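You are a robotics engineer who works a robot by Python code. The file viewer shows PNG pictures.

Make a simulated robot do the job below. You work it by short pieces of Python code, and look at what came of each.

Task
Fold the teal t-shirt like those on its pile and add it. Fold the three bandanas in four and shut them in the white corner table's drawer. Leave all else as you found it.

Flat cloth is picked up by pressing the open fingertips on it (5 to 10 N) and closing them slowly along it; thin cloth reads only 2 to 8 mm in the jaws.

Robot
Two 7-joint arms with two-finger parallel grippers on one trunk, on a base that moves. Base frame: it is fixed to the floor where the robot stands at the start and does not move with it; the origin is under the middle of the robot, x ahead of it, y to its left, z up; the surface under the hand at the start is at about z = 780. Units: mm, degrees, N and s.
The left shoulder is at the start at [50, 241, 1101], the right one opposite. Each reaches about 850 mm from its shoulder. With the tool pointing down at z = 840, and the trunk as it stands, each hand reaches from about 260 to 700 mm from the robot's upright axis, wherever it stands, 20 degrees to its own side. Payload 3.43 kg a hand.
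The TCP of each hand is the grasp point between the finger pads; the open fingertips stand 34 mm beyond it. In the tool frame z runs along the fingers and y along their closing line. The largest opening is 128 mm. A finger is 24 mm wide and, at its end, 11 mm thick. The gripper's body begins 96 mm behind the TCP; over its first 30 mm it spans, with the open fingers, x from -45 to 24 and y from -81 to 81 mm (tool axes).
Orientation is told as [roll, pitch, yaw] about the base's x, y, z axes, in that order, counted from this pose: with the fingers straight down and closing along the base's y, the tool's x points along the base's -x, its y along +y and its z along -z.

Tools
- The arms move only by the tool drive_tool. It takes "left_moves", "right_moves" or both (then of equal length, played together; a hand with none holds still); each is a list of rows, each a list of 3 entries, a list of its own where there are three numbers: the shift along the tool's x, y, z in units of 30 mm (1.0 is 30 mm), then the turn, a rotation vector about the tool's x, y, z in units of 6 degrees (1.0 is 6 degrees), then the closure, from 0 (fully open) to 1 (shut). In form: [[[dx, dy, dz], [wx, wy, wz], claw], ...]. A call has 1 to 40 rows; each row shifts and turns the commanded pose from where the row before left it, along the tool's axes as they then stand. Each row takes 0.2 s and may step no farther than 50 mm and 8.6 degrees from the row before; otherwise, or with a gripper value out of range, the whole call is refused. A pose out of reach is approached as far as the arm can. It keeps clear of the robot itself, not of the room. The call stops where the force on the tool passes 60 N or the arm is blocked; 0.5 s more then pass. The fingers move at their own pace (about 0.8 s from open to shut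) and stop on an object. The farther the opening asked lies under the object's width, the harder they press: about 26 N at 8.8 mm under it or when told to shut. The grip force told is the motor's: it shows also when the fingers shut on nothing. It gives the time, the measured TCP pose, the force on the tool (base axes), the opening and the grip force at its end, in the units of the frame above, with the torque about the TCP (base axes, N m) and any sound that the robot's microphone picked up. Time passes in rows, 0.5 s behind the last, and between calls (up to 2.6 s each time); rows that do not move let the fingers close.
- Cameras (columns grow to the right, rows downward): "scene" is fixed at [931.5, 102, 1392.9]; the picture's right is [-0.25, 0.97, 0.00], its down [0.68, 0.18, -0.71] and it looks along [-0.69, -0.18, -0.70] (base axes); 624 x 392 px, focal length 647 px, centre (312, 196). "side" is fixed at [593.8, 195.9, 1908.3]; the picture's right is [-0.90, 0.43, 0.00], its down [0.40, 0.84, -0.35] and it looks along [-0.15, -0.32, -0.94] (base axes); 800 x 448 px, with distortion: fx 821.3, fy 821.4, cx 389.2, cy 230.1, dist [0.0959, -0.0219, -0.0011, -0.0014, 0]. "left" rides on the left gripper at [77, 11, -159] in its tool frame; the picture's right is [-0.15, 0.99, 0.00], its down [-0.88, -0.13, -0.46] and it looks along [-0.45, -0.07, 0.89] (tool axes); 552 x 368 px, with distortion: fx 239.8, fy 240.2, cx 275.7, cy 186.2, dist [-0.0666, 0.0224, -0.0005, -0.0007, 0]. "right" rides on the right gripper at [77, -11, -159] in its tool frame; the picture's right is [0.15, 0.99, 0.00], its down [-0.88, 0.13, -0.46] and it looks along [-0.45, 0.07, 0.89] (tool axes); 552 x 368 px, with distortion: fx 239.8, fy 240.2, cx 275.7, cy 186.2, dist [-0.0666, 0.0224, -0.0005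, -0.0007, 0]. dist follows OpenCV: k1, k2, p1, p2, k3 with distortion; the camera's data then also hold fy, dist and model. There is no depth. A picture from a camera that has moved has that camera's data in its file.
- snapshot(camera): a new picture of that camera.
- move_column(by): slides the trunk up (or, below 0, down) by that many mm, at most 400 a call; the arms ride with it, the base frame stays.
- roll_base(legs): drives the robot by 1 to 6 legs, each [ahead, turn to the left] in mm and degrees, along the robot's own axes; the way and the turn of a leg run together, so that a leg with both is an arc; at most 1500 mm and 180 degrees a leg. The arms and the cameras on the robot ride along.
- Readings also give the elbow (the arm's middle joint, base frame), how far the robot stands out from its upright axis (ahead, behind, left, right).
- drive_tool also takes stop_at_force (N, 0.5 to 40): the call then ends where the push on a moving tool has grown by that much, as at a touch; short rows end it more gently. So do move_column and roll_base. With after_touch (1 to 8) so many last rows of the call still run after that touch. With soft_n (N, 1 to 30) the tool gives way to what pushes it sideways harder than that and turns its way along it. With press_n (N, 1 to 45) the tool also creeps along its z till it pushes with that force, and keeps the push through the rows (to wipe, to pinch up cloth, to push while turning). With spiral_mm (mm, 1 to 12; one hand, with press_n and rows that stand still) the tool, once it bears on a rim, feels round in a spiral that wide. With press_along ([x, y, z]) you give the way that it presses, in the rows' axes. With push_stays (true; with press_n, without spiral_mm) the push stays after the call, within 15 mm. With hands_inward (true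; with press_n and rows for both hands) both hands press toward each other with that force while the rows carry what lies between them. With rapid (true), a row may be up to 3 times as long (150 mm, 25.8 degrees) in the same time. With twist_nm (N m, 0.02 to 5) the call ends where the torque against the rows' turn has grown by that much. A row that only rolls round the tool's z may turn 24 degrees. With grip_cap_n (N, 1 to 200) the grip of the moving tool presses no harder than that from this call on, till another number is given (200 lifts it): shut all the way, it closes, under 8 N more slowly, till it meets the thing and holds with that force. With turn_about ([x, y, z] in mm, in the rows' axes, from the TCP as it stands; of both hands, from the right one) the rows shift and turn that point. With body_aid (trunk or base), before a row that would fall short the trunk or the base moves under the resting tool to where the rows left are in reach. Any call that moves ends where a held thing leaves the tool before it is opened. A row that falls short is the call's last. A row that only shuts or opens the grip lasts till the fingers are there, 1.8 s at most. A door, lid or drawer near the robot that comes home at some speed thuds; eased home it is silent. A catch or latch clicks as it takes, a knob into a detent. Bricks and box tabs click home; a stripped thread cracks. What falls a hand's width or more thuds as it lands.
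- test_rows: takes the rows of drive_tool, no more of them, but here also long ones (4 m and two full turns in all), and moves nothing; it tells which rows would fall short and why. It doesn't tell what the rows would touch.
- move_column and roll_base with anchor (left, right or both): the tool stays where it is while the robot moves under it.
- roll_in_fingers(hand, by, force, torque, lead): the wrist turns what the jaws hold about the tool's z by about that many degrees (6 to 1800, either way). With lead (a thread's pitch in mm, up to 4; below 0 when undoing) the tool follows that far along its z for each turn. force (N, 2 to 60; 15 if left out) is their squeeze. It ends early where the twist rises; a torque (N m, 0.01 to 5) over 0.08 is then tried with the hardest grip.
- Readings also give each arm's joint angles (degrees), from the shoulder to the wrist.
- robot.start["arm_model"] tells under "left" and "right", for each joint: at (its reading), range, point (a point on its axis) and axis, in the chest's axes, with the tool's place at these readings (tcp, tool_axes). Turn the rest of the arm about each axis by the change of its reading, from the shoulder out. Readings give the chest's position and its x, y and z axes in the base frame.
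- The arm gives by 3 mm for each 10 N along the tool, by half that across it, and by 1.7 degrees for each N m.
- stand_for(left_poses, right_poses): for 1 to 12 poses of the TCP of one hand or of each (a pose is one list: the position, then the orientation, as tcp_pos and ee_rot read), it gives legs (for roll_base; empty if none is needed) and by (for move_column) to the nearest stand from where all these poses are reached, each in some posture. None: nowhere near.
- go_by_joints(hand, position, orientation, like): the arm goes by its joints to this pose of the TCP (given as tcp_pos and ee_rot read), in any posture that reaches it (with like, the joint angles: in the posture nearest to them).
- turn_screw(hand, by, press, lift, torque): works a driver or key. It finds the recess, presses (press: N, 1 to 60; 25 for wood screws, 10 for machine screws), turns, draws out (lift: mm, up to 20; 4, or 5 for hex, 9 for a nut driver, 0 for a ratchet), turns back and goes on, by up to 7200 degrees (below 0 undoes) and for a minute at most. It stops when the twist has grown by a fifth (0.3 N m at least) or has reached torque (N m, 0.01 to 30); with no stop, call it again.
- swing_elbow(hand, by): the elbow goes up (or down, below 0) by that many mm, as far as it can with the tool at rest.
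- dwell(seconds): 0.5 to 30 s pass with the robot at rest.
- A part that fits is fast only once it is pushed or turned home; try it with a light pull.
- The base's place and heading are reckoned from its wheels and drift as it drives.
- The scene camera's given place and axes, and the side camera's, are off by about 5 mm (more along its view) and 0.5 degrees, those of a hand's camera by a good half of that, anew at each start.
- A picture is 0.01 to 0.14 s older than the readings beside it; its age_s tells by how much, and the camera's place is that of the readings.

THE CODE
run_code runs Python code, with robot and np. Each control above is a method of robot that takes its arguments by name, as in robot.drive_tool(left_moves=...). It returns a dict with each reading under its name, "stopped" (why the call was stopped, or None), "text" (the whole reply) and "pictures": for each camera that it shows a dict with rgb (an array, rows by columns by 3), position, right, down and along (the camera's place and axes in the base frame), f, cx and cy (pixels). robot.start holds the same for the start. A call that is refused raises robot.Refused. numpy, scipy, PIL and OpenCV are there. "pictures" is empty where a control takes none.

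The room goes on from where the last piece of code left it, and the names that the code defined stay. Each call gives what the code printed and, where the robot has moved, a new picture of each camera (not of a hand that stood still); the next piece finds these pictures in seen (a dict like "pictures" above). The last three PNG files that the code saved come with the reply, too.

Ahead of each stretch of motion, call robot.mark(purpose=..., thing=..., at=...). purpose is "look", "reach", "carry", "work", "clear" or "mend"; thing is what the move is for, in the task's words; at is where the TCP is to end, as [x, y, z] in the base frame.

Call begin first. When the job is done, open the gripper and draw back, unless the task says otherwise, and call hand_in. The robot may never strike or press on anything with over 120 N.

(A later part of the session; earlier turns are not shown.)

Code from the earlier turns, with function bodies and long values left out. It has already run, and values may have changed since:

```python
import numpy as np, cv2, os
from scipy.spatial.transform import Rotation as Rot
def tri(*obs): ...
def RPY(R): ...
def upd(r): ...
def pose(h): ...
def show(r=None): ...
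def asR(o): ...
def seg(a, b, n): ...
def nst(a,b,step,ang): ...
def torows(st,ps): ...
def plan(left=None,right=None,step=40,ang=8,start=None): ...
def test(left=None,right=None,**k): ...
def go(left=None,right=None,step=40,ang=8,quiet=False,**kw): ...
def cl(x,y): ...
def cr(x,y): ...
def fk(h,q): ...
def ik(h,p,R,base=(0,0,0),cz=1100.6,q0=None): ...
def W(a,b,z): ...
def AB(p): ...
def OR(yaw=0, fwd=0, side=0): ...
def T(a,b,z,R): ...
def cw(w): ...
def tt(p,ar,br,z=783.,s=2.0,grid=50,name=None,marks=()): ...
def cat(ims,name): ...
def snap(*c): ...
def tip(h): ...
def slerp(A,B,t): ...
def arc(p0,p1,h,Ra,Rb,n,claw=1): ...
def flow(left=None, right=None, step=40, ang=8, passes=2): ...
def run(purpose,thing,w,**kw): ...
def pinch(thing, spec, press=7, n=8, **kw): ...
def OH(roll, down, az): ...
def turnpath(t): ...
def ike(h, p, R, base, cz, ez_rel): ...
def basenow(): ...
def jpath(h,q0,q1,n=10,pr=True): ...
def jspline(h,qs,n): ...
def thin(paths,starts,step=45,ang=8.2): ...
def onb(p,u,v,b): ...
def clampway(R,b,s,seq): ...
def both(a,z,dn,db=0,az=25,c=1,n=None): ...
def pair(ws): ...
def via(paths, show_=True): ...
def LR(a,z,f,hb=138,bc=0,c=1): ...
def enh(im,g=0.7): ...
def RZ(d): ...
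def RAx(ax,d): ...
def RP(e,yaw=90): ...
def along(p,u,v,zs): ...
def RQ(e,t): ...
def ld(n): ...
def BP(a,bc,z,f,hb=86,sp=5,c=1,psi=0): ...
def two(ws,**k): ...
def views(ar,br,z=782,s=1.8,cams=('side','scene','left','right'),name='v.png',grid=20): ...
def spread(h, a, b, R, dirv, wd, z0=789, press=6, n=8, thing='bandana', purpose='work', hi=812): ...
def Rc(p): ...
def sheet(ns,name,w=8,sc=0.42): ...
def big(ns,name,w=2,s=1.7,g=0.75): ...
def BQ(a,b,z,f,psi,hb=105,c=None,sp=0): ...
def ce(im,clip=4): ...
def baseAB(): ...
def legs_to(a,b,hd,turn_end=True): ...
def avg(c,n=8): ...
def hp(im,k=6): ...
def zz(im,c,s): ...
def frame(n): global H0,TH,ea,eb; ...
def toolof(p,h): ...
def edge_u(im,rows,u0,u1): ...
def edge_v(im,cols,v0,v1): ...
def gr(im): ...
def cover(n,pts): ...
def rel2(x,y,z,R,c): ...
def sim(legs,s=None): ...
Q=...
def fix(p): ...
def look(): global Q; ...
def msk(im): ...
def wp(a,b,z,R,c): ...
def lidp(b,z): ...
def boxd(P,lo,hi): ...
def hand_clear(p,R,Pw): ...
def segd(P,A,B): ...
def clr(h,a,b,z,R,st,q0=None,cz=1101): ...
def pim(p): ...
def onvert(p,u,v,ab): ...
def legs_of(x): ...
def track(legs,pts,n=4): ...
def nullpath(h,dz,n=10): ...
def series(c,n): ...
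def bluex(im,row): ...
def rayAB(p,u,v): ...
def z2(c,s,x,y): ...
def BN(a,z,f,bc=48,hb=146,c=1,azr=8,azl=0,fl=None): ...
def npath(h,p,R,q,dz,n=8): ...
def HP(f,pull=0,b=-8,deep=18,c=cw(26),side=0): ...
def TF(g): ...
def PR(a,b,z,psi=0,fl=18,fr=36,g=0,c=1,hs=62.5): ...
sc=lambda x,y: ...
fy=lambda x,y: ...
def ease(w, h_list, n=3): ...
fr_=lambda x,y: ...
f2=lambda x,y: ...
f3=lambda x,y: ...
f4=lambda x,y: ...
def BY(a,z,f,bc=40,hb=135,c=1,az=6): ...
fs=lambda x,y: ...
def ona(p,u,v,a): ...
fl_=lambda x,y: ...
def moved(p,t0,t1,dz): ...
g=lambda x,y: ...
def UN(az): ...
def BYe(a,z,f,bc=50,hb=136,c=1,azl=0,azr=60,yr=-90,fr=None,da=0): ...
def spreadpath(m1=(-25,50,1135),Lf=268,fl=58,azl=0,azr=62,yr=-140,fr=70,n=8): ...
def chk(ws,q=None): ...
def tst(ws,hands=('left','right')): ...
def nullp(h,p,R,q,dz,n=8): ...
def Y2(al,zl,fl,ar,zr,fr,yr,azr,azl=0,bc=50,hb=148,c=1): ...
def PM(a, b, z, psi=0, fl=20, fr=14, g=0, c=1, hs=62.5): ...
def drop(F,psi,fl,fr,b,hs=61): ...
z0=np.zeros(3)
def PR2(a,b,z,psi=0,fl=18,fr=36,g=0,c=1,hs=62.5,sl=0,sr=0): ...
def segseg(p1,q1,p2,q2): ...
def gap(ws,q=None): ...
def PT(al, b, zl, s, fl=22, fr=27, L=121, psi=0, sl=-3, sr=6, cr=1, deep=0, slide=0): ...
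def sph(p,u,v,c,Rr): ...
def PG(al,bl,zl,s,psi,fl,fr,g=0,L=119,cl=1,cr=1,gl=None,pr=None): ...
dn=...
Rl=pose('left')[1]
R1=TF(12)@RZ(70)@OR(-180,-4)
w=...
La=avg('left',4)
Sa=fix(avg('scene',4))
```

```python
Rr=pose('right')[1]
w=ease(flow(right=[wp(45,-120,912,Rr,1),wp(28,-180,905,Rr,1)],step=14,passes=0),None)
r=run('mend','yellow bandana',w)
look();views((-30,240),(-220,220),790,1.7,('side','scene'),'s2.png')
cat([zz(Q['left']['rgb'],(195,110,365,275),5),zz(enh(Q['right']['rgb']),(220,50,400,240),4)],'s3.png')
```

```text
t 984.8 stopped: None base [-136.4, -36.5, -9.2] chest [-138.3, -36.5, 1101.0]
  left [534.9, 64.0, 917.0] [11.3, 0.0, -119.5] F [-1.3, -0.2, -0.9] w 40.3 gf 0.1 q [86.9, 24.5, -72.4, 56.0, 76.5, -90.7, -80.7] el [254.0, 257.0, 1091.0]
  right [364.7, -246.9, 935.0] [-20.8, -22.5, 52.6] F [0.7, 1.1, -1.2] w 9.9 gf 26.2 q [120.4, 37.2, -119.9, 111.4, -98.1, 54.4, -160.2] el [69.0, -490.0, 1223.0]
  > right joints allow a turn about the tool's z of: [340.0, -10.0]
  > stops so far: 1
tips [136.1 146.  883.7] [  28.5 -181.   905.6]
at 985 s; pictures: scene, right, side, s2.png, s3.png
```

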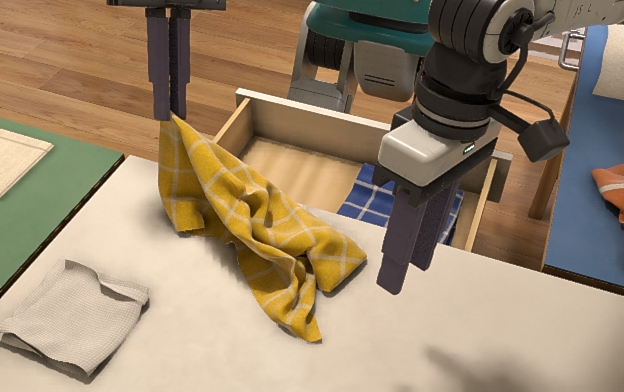

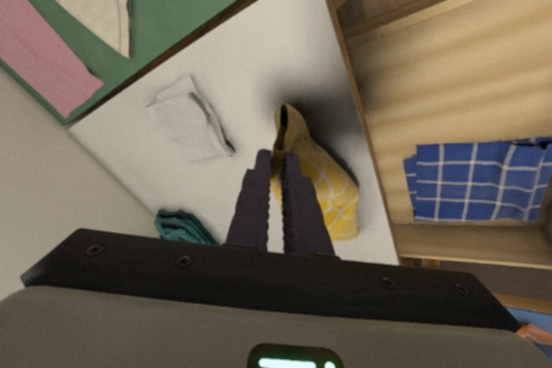

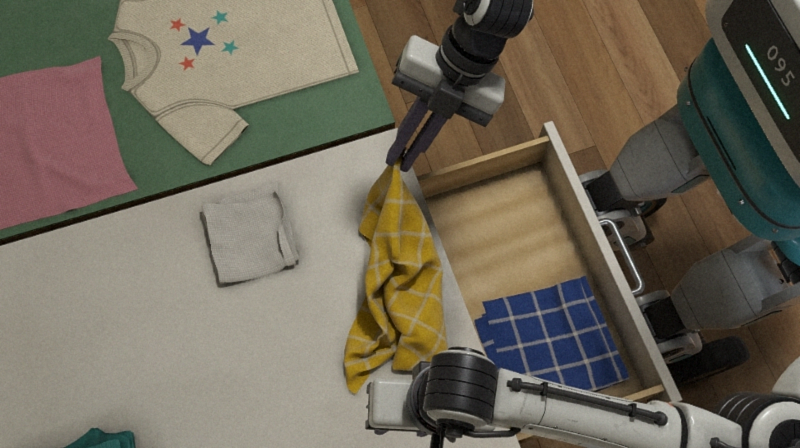

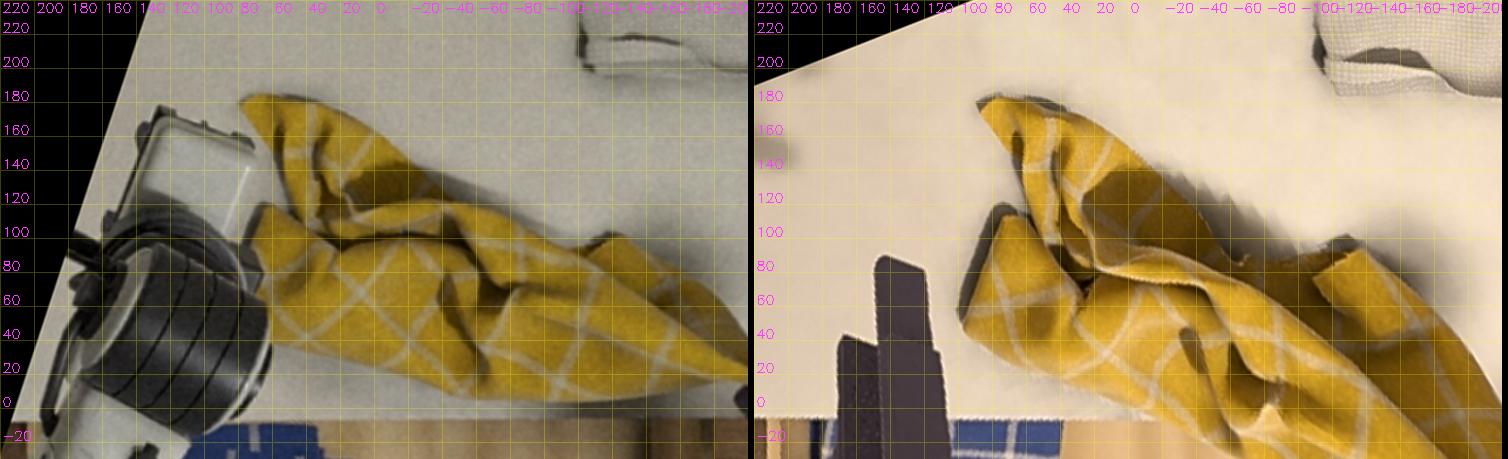

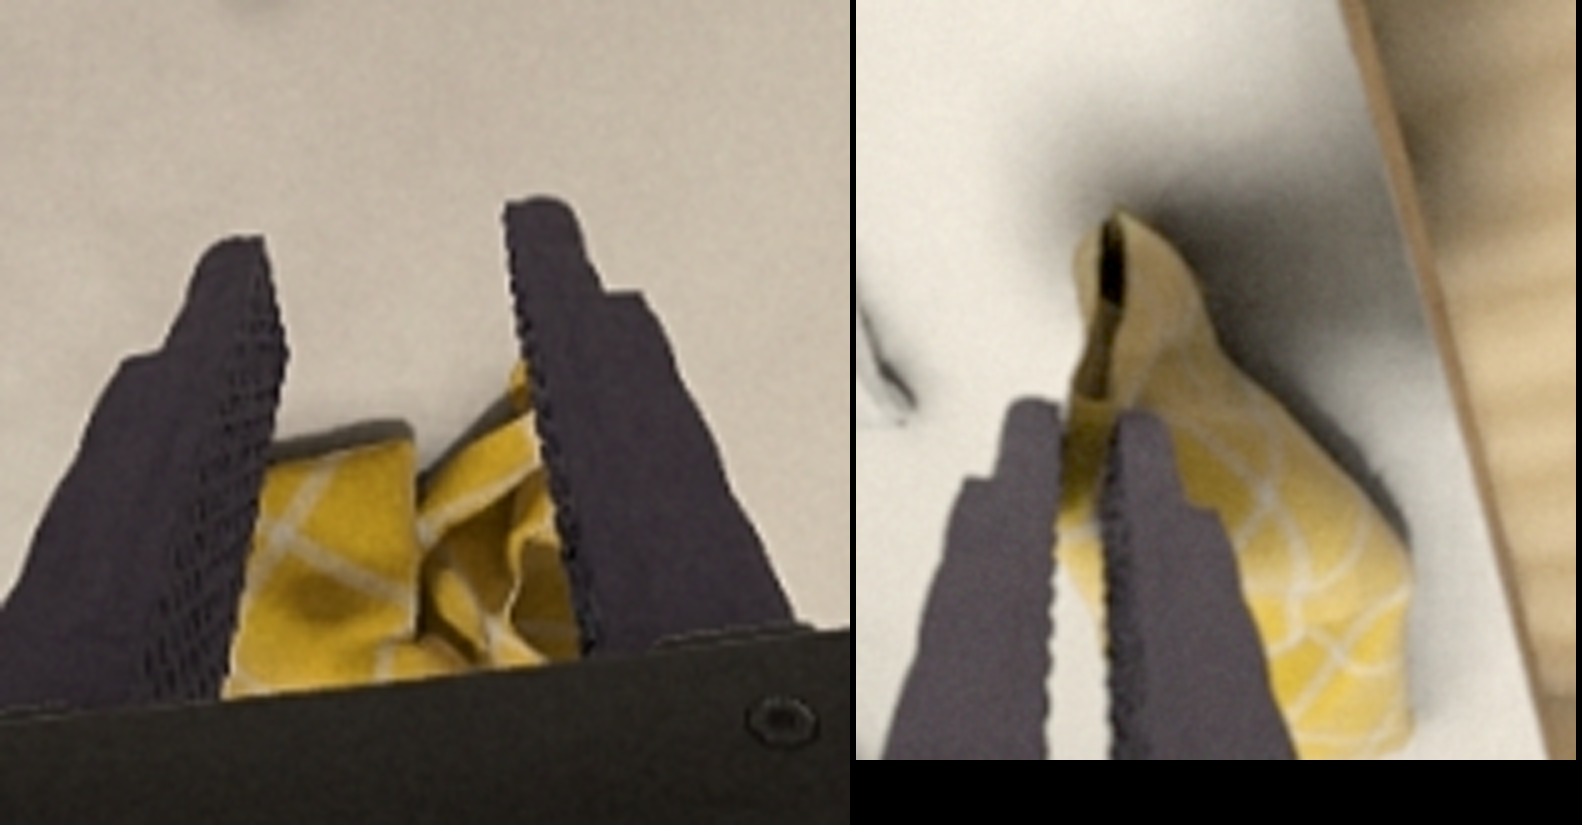

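```python
X,e=tri((Q['side'],355,394),(Q['scene'],321.5,342.5));print(AB(X),e)
Rp=RZ(44)@OR(0,36)
R0_=pose('left')[1]
def yawmix(t): return TF(12*(1-t))@RZ(-110+(44+110)*t)@OR(0,4+(36-4)*t)
w={'left':[wp(136+(160-136)*t,146+(62-146)*t,884+(812-884)*t**2,yawmix(t),cw(40+(28-40)*t)) for t in np.linspace(0,1,8)[1:]]}
print(Rot.from_matrix(R0_.T@yawmix(0)).magnitude())
chk([(x,None) for x in w['left']]+[(wp(167,69,786,Rp,1),None)])
r=run('mend','yellow bandana',w)
look();views((120,220),(10,130),785,4,('scene','left','side'),'s4.png',10)
```

```text
[177.3  83.9 786.6] [np.float64(4.926570819197086), np.float64(4.926570819197122)]
0.004178413898450551
 l [139. 134. 883.] e0 [ 85  24 -69  54  78 -89 -61] |
 l [143. 122. 878.] e0 [ 82  27 -67  60  77 -85 -37] |
 l [146. 110. 871.] e0 [ 78  29 -65  69  72 -81 -10] |
 l [150.  98. 860.] e0 [ 75  29 -65  77  62 -79  20] |
 l [153.  86. 847.] e0 [ 73  25 -66  79  49 -82  48] |
 l [157.  74. 831.] e0 [ 72  15 -69  73  37 -89  72] |
 l [160.  62. 812.] e0 [ 74   0 -72  51  30 -94  89] |
 l [167.  69. 786.] e0 [ 72  -1 -72  47  29 -90  89] |
t 989.6 stopped: None base [-136.4, -36.5, -9.2] chest [-138.3, -36.7, 1100.8]
  left [534.3, -38.3, 839.3] [0.2, -36.2, 34.6] F [-1.5, -0.3, 0.4] w 28.5 gf 0.1 q [74.5, -0.4, -73.2, 50.6, 31.1, -93.5, 90.0] el [243.0, 125.0, 1023.0]
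  right [364.7, -246.7, 934.6] [-20.8, -22.5, 52.6] F [0.2, -0.5, -0.2] w 9.9 gf 26.4 q [120.4, 37.2, -119.9, 111.4, -98.2, 54.4, -160.1] el [69.0, -490.0, 1222.0]
  > left joints allow a turn about the tool's z of: [270.0, -100.0]
  > stops so far: 1
tips [160.2  61.2 811.9] [  28.5 -180.8  905.2]
at 990 s; pictures: scene, left, side, s4.png
```

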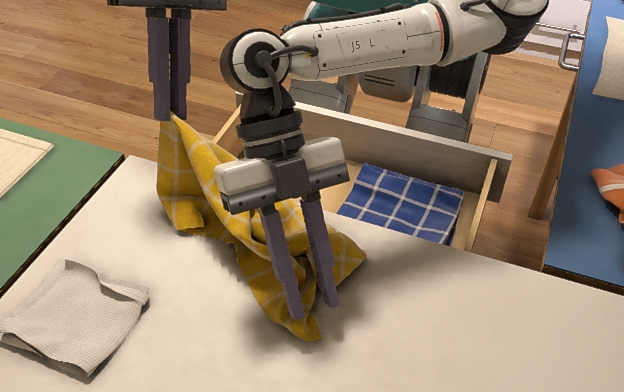

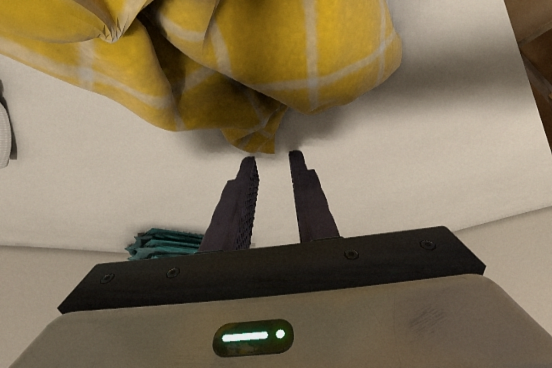

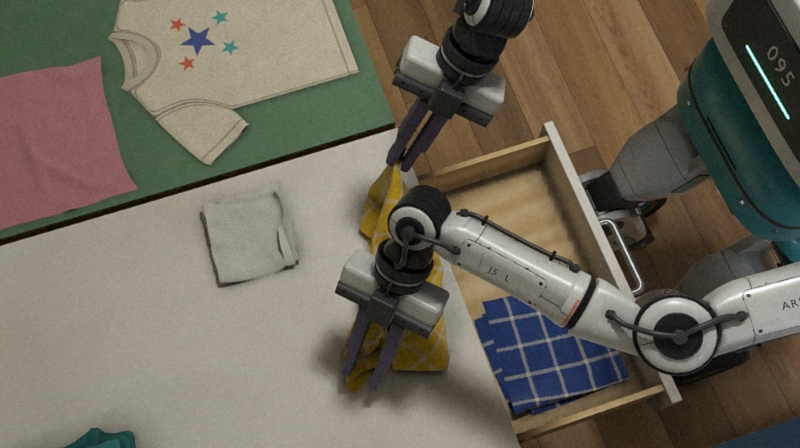

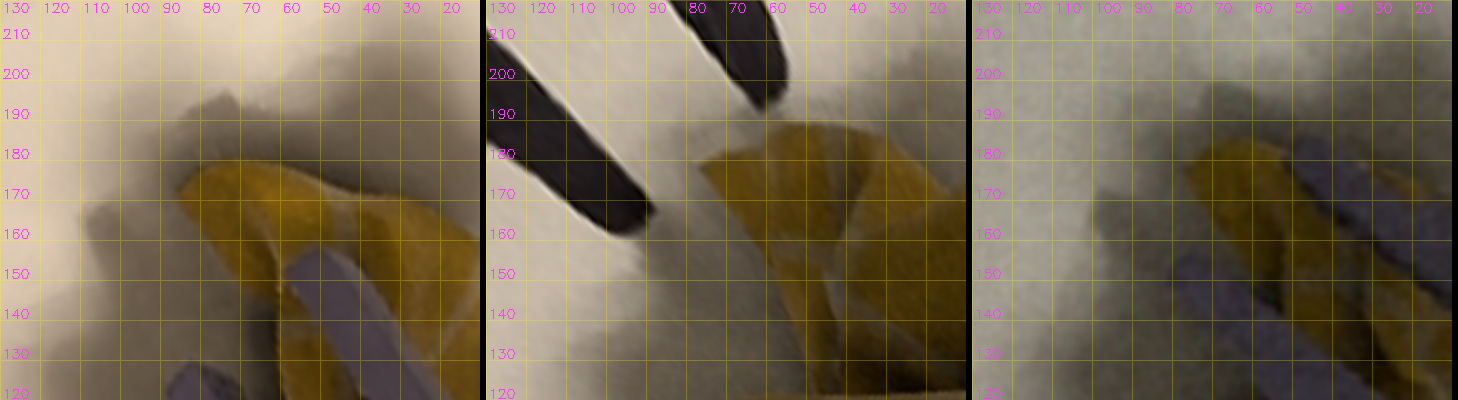

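```python
r=pinch('yellow bandana',{'left':(172,52,797,Rp,z0)},press=7,n=8)
look();cat([zz(enh(Q['left']['rgb']),(200,90,350,230),5),zz(enh(Q['scene']['rgb']),(260,270,370,370),7)],'s1.png')
```

```text
t 994.1 stopped: None base [-136.4, -36.5, -9.2] chest [-139.1, -36.6, 1100.8]
  left [553.0, -44.3, 815.5] [-0.7, -36.0, 34.6] F [0.5, -2.9, 7.7] w 2.2 gf 22.5 q [73.9, -4.9, -73.1, 39.1, 30.0, -85.7, 87.3] el [235.0, 101.0, 1021.0]
  right [364.1, -246.7, 935.0] [-20.9, -22.5, 52.7] F [0.1, -0.4, -0.2] w 9.9 gf 25.6 q [120.3, 37.2, -119.9, 111.4, -98.2, 54.4, -160.1] el [69.0, -490.0, 1222.0]
  > left joints allow a turn about the tool's z of: [270.0, -90.0]
  > stops so far: 1
tips [179.9  57.9 788. ] [  27.9 -180.9  905.7]
at 994 s; pictures: scene, left, side, s1.png
```

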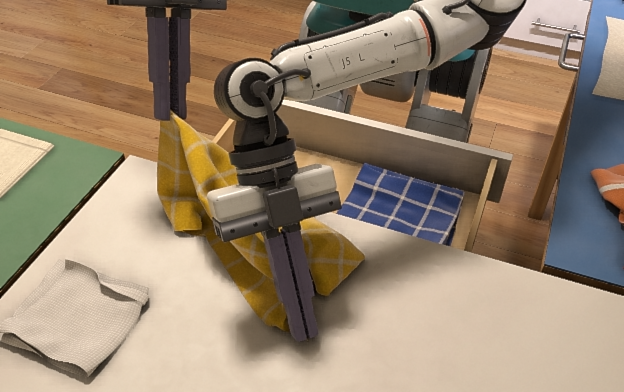

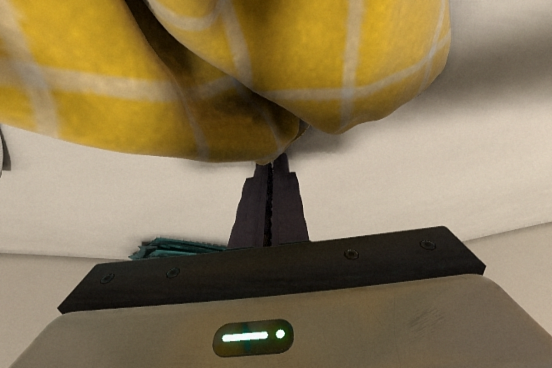

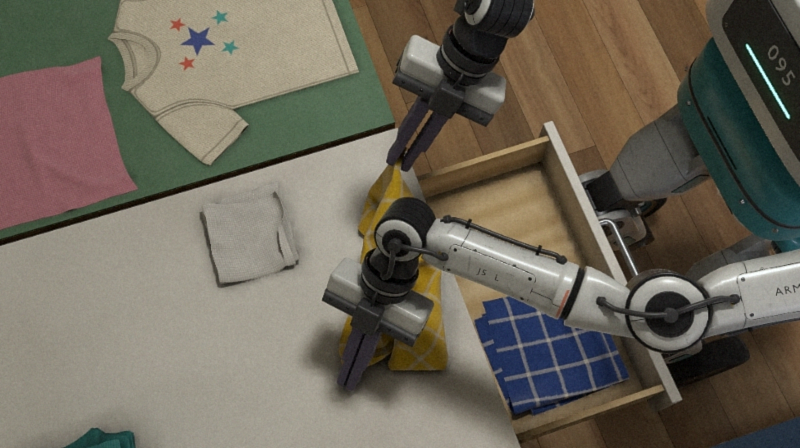

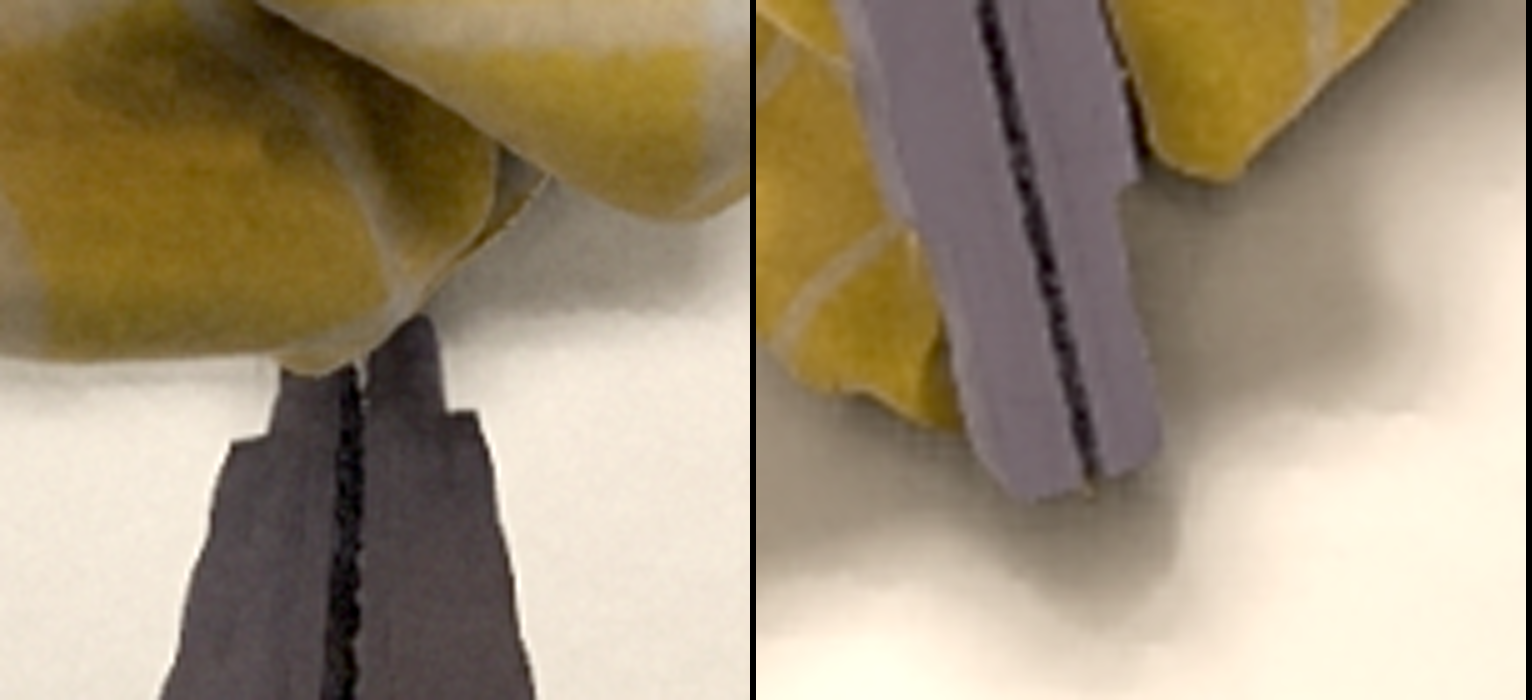

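```python
w=ease(flow(left=[wp(172,58,840,RZ(42)@OR(0,38),1),wp(140,80,930,RZ(28)@OR(0,48),1),wp(100,105,1030,RZ(12)@OR(0,60),1)],step=22,ang=5,passes=1),None)
r=run('mend','yellow bandana',w)
```

```text
t 997.6 stopped: None base [-136.4, -36.5, -9.2] chest [-138.3, -36.5, 1101.0]
  left [469.4, 24.0, 1042.9] [0.2, -59.7, 2.8] F [-1.4, -1.3, -1.4] w 2.2 gf 22.6 q [83.0, 32.6, -70.3, 113.2, 29.5, -100.1, 76.1] el [240.0, 300.0, 1075.0]
  right [364.7, -246.7, 934.7] [-20.8, -22.5, 52.6] F [0.5, -1.0, 0.0] w 9.9 gf 26.2 q [120.3, 37.2, -119.9, 111.5, -98.2, 54.4, -160.1] el [69.0, -490.0, 1222.0]
  > left joints allow a turn about the tool's z of: [290.0, -160.0]
  > stops so far: 1
tips [ 100.4  104.5 1025.7] [  28.5 -180.8  905.3]
at 998 s; pictures: scene, left, side
```

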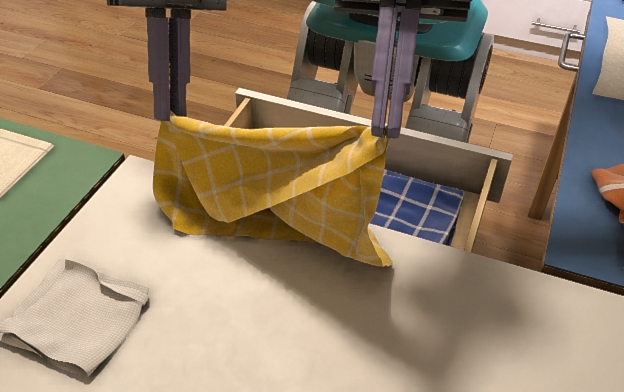

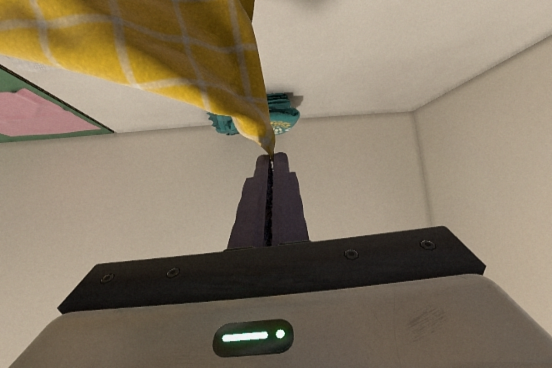

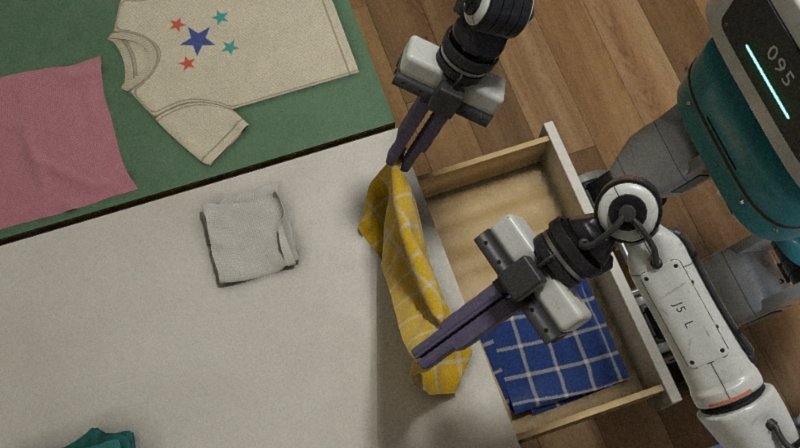

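```python
look()
cat([zz(Q['scene']['rgb'],(140,90,420,280),4),zz(enh(Q['side']['rgb']),(345,150,490,410),3)],'s2.png')
cat([zz(enh(Q['left']['rgb']),(190,60,330,220),5),zz(enh(Q['right']['rgb']),(200,40,440,260),4)],'s3.png')
```

```text
at 998 s; pictures: s2.png, s3.png
```

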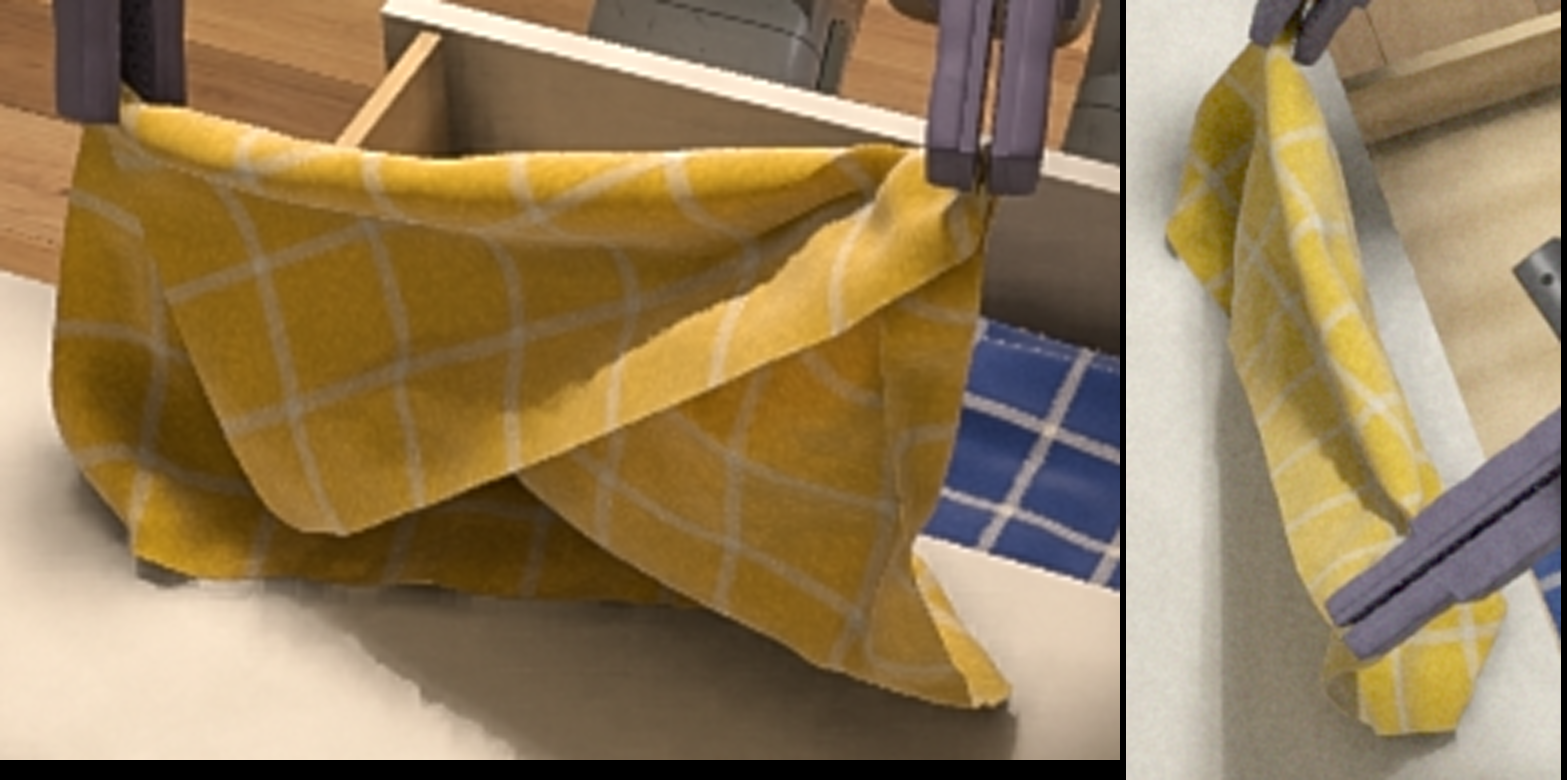

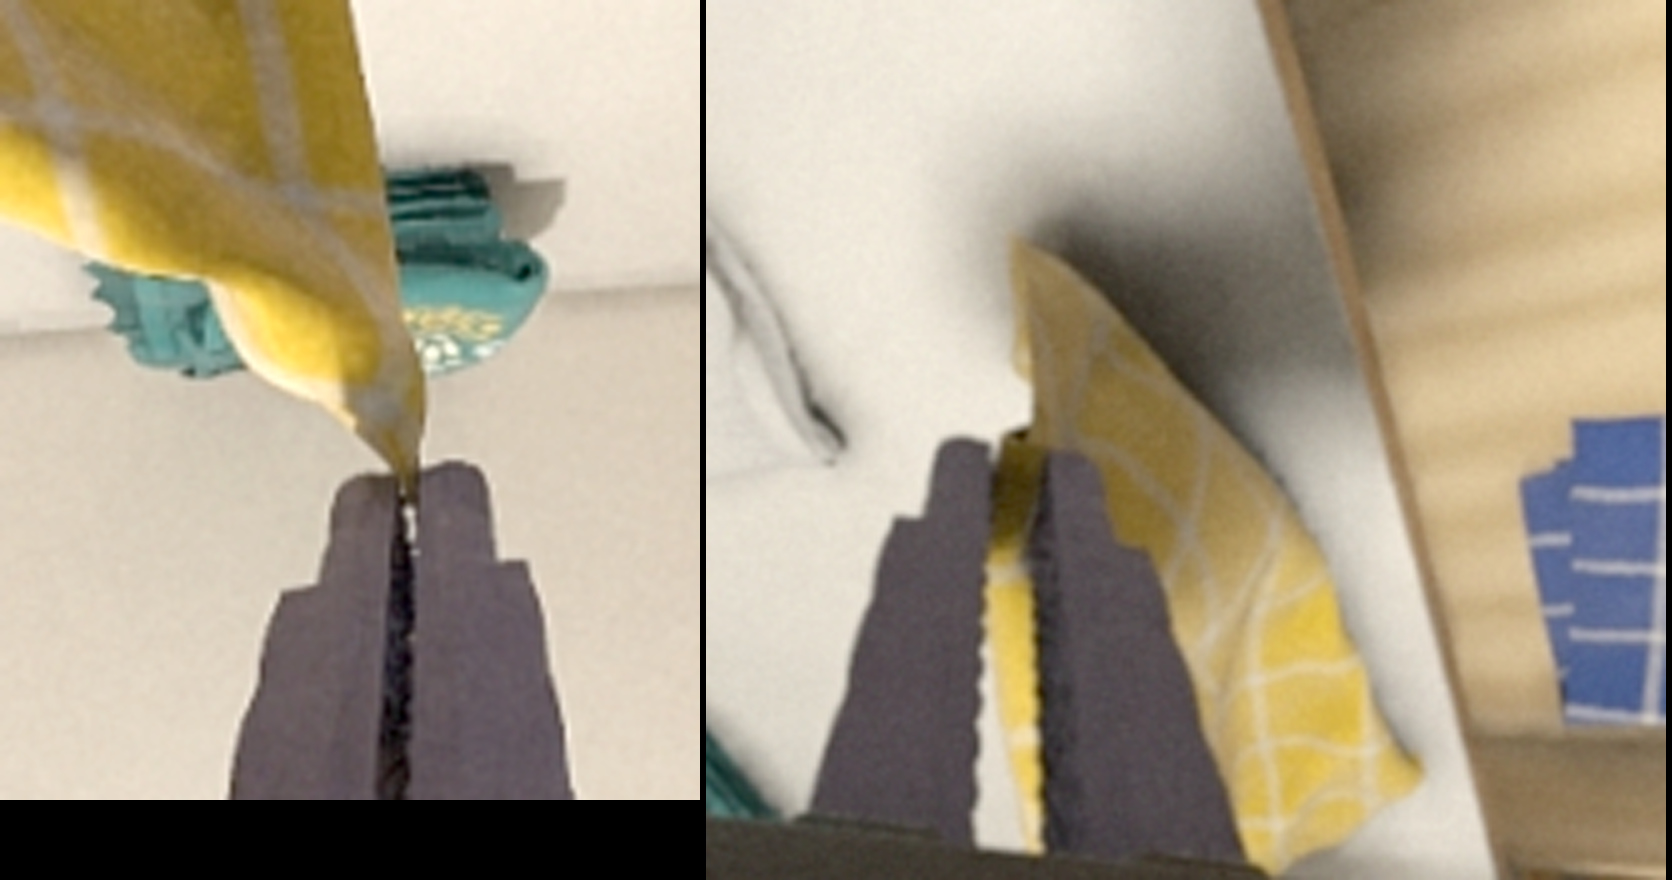

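```python
def AM2(al,bl,zl,fl,azl,ar,br,zr,g,pr,fr,c=1): return wp(al,bl,zl,RZ(azl)@OR(0,fl),c),wp(ar,br,zr,TF(g)@RZ(pr)@OR(0,fr),c)
h1=[AM2(50,150,1085,60,5,10,-150,945,26,56,12),AM2(-10,200,1110,58,0,-25,-112,960,28,56,14),AM2(-42,225,1105,54,0,-48,-95,950,28,56,14),AM2(-42,230,1075,52,0,-48,-92,915,28,56,14)]
h2=[AM2(20,230,1050,54,0,10,-92,895,28,54,14),AM2(130,232,995,58,0,90,-88,860,30,50,14),AM2(240,234,935,62,0,165,-84,825,32,45,14),AM2(305,236,885,64,0,200,-80,808,32,42,14)]
for x in h1+h2: print(np.linalg.norm((x[0][0]+34*x[0][1][:,2])-(x[1][0]+34*x[1][1][:,2])).round(),end=' ')
tx=tst(h1+h2);print(tx)
if 'every row' in tx:
    r=run('mend','yellow bandana',ease(two(h1,step=22,ang=5,passes=1),None))
```

```text
333.0 347.0 356.0 360.0 358.0 350.0 345.0 342.0 every row is in reach
t 1001.5 stopped: None base [-136.4, -36.5, -9.2] chest [-138.3, -36.5, 1099.9]
  left [351.3, 176.1, 1096.2] [0.0, -52.1, -9.4] F [-0.9, -2.8, -0.9] w 2.2 gf 22.6 q [83.5, 72.7, -46.4, 137.2, 70.0, -91.6, 57.9] el [102.0, 464.0, 1102.0]
  right [299.4, -145.8, 942.5] [-26.6, -27.9, 56.6] F [-0.6, 2.4, 3.1] w 9.0 gf 26.3 q [122.3, 26.1, -115.2, 127.2, -113.4, 60.2, -128.7] el [97.0, -441.0, 1246.0]
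  > left joints allow a turn about the tool's z of: [230.0, -120.0]
  > right joints allow a turn about the tool's z of: [340.0, -70.0]
  > stops so far: 1
tips [ -42.6  229.2 1075.3] [-48.9 -90.  915.6]
at 1002 s; pictures: scene, right, left, side
```

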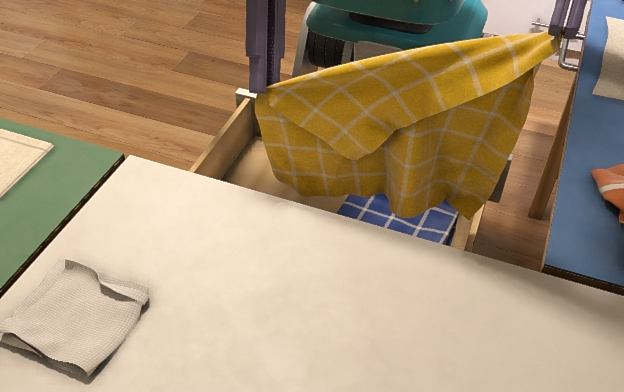

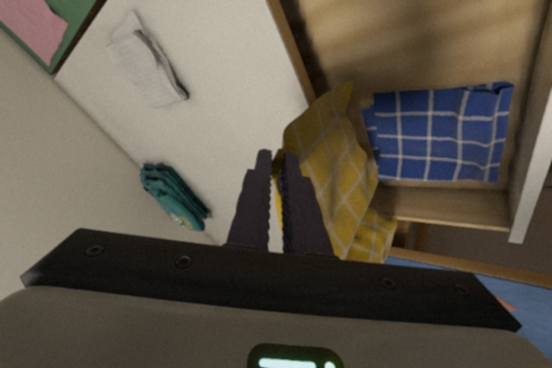

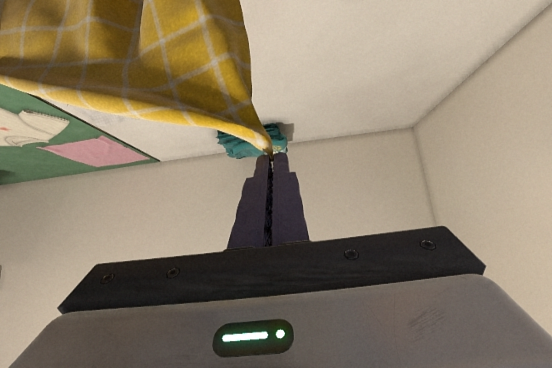

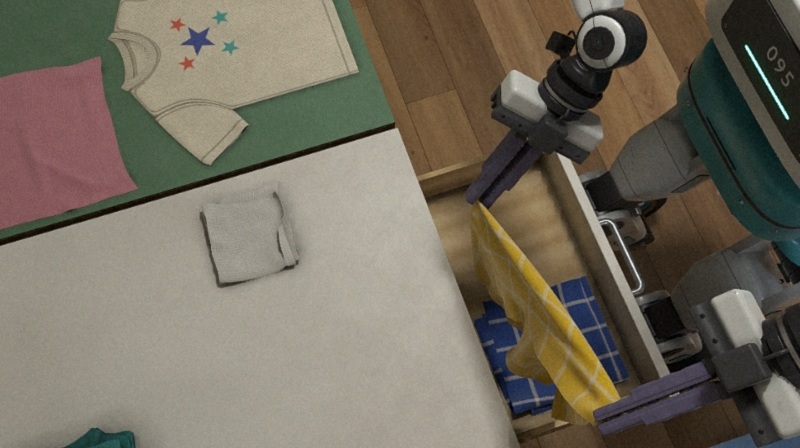

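```python
h2=[AM2(20,226,1045,54,0,10,-90,893,28,54,14),AM2(130,228,992,58,0,90,-88,858,30,50,14),AM2(240,232,935,62,0,165,-84,825,32,45,14),AM2(305,234,885,64,0,200,-80,808,32,42,14)]
r=run('mend','yellow bandana',ease(two(h2,step=24,ang=5,passes=1),None))
look();views((-30,330),(-140,280),783,1.8,('side','scene'),'s4.png')
```

```text
t 1007.7 stopped: None base [-136.4, -36.5, -9.2] chest [-138.3, -36.5, 1100.5]
  left [691.3, 128.2, 899.3] [0.5, -63.7, -9.4] F [-1.0, -1.8, -0.6] w 2.2 gf 23.2 q [67.3, 34.1, -65.4, 62.5, 29.3, -36.1, 44.3] el [221.0, 310.0, 1005.1]
  right [544.0, -177.1, 831.5] [-25.7, -35.6, 43.7] F [-0.8, 0.9, 0.8] w 9.3 gf 26.0 q [96.2, 9.3, -120.8, 67.8, -115.8, 38.4, -142.8] el [171.0, -365.0, 1124.0]
  > left joints allow a turn about the tool's z of: [290.0, -210.0]
  > right joints allow a turn about the tool's z of: [350.0, -40.0]
  > stops so far: 1
tips [304.3 237.2 884.2] [200.3 -82.8 806.6]
at 1008 s; pictures: scene, right, left, side, s4.png
```

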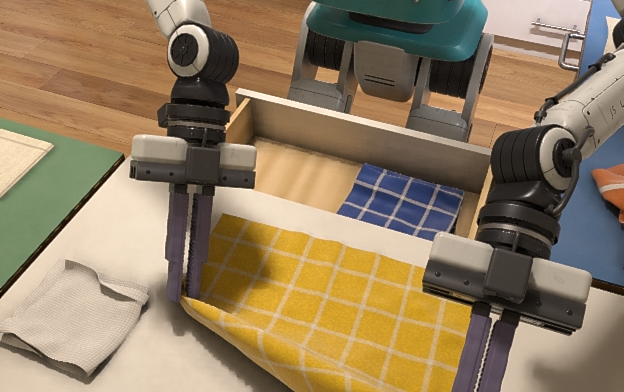

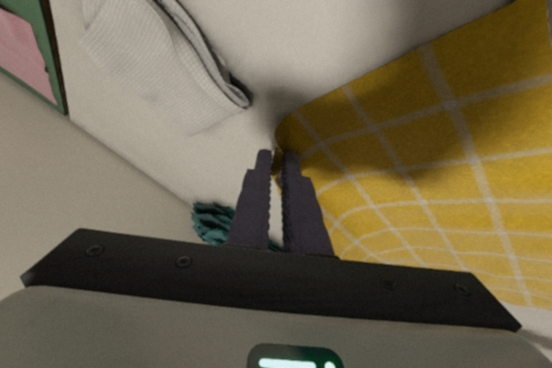

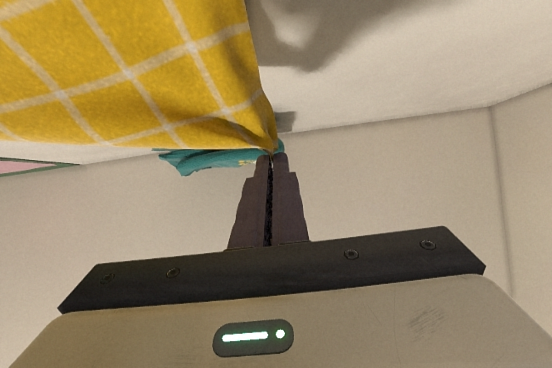

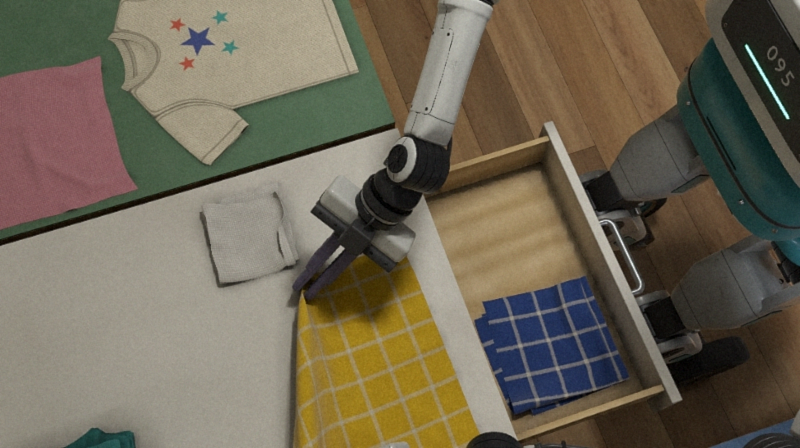

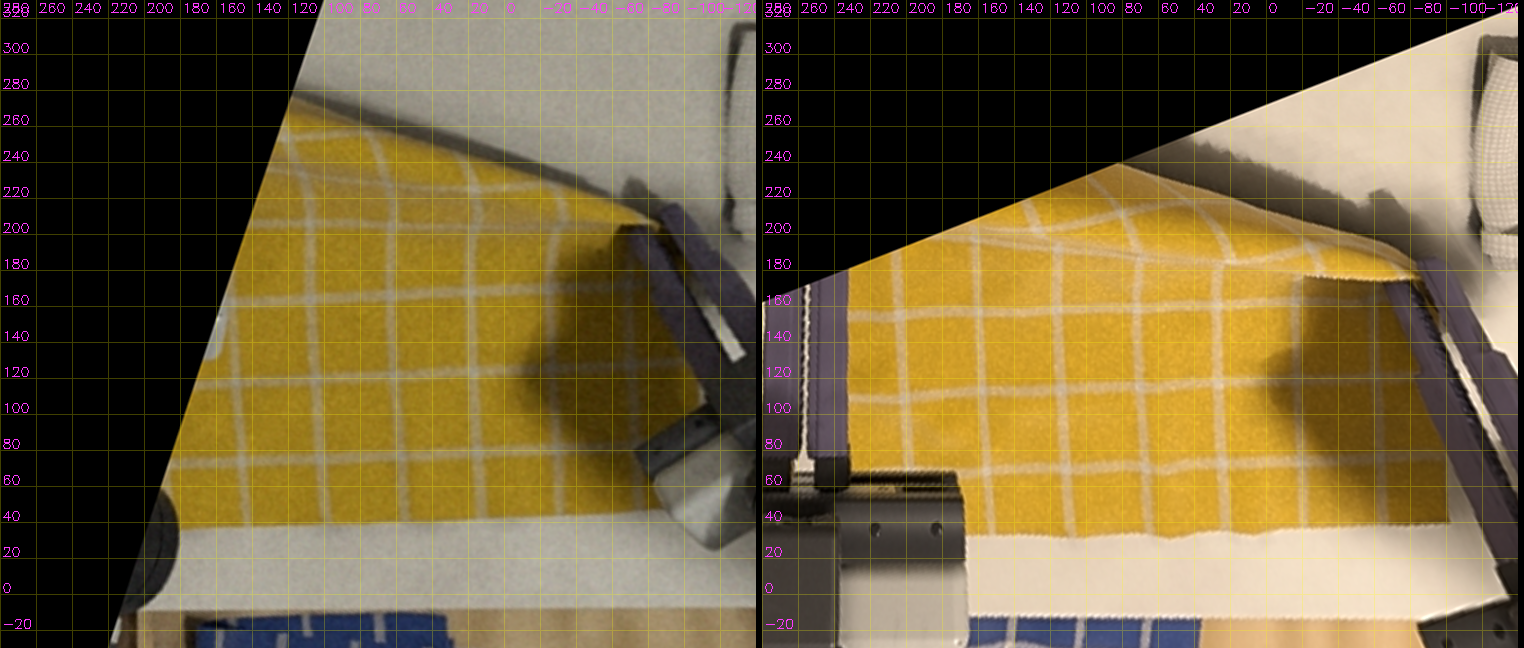

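```python
Rl,Rr=pose('left')[1],pose('right')[1]
RB=RZ(-42)@OR(0,20);RC=RZ(42)@OR(0,20)
o=cw(26)
ws=[(wp(315,236,868,Rl,1),wp(200,-81,805,Rr,1)),(wp(322,236,852,Rl,o),wp(200,-81,803,Rr,o)),(wp(322,236,852,Rl,o),wp(200,-81,803,Rr,o)),(wp(322,236,852,Rl,o),wp(200,-81,803,Rr,o)),(wp(320,236,856,Rl,o),wp(198,-83,812,Rr,o))]
ws2=[(wp(300,240,885,Rl,o),wp(188,-90,840,Rr,o)),(wp(180,228,885,slerp(Rl,RB,.5),o),wp(125,-92,850,slerp(Rr,RC,.5),o)),(wp(62,216,835,RB,o),wp(66,-92,832,RC,o)),(wp(50,214,815,RB,o),wp(62,-92,815,RC,o))]
r=run('clear','yellow bandana',{'left':[x[0] for x in ws],'right':[x[1] for x in ws]},quiet=True)
r=run('mend','yellow bandana',two(ws2,step=32,ang=7,passes=1))
look();cat([tt(Q['left'],(-10,110),(160,280),782,4,10),tt(Q['right'],(0,120),(-150,-30),782,4,10)],'s1.png')
```

```text
tips [320.7 236.5 855.8] [198.1 -82.7 812. ]
t 1012.4 stopped: None base [-136.4, -36.5, -9.2] chest [-138.3, -36.6, 1101.0]
  left [459.2, 151.1, 846.8] [-0.1, -20.1, -51.2] F [1.0, -1.1, -0.3] w 26.2 gf 0.1 q [74.2, 54.8, -73.4, 89.8, 84.1, -73.6, -9.0] el [175.0, 403.0, 1054.0]
  right [419.2, -168.7, 846.2] [-0.1, -20.4, 32.7] F [-0.2, 0.0, 0.4] w 26.2 gf 0.0 q [101.5, 20.1, -113.3, 82.9, -83.5, 53.3, -160.1] el [147.0, -418.0, 1153.0]
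  > left joints allow a turn about the tool's z of: [160.0, -180.0]
  > right joints allow a turn about the tool's z of: [350.0, -10.0]
  > stops so far: 1
tips [ 49.7 214.2 814.9] [ 62.1 -92.2 814.3]
at 1012 s; pictures: scene, right, left, side, s1.png
```

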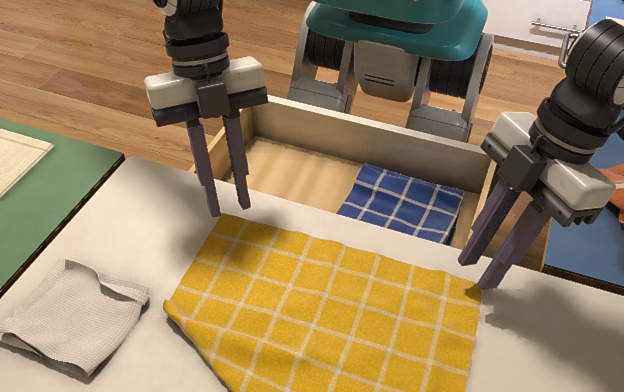

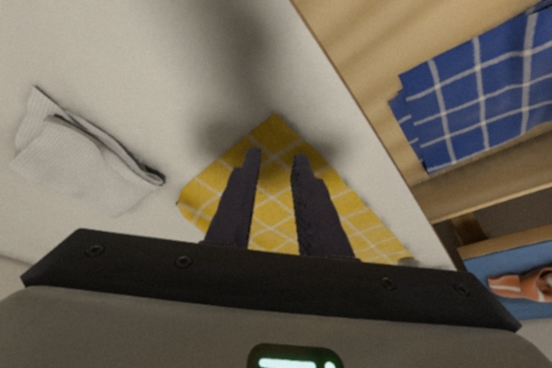

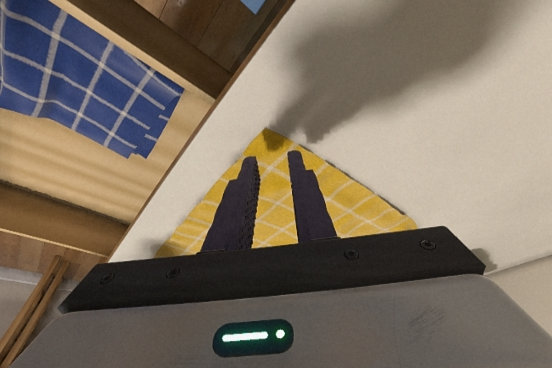

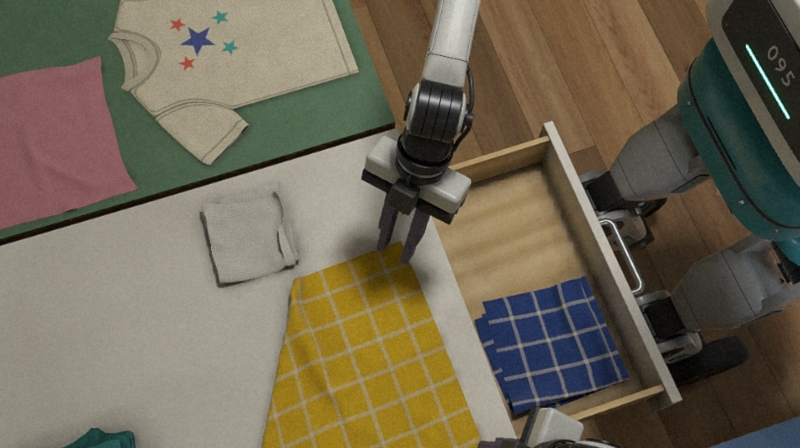

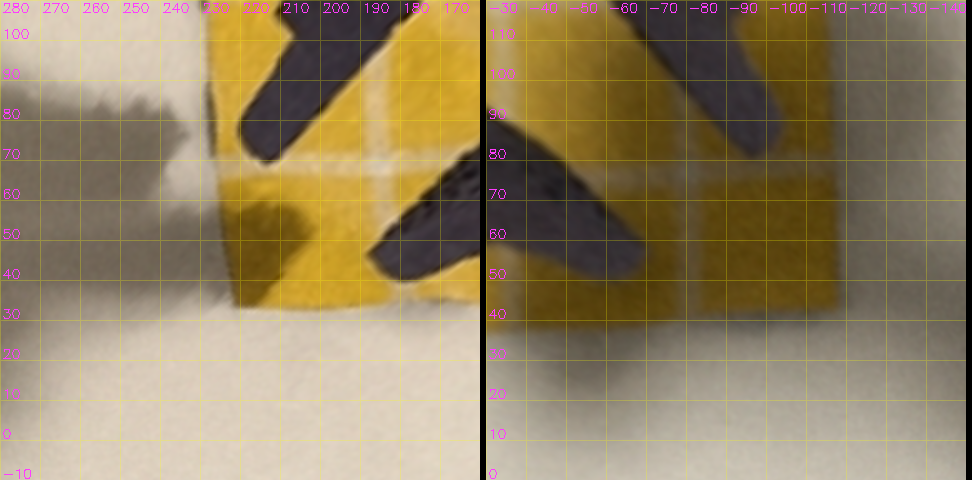

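```python
r=pinch('yellow bandana',{'left':(57,202,792,RB,z0),'right':(64.5,-96.5,792,RC,z0)},press=7,n=8)
look();cat([zz(enh(Q['left']['rgb']),(210,90,340,220),5),zz(enh(Q['right']['rgb']),(210,90,340,220),5)],'s2.png')
```

```text
t 1027.6 stopped: None base [-136.4, -36.5, -9.2] chest [-139.5, -36.5, 1101.0]
  left [467.8, 133.8, 817.1] [0.1, -20.4, -51.6] F [-0.4, -2.2, 7.9] w 3.2 gf 3.1 q [71.2, 51.1, -73.8, 86.4, 81.4, -70.4, -9.3] el [184.0, 388.0, 1039.0]
  right [424.9, -170.0, 816.8] [0.2, -20.2, 32.5] F [-3.0, 0.3, 6.8] w 1.9 gf 26.3 q [97.7, 19.0, -113.8, 79.7, -84.9, 51.3, -161.4] el [153.0, -413.0, 1133.0]
  > left joints allow a turn about the tool's z of: [160.0, -180.0]
  > right joints allow a turn about the tool's z of: [350.0, -10.0]
  > stops so far: 1
tips [ 61.2 198.4 785.2] [ 67.8 -92.5 784.9]
at 1028 s; pictures: scene, right, left, side, s2.png
```

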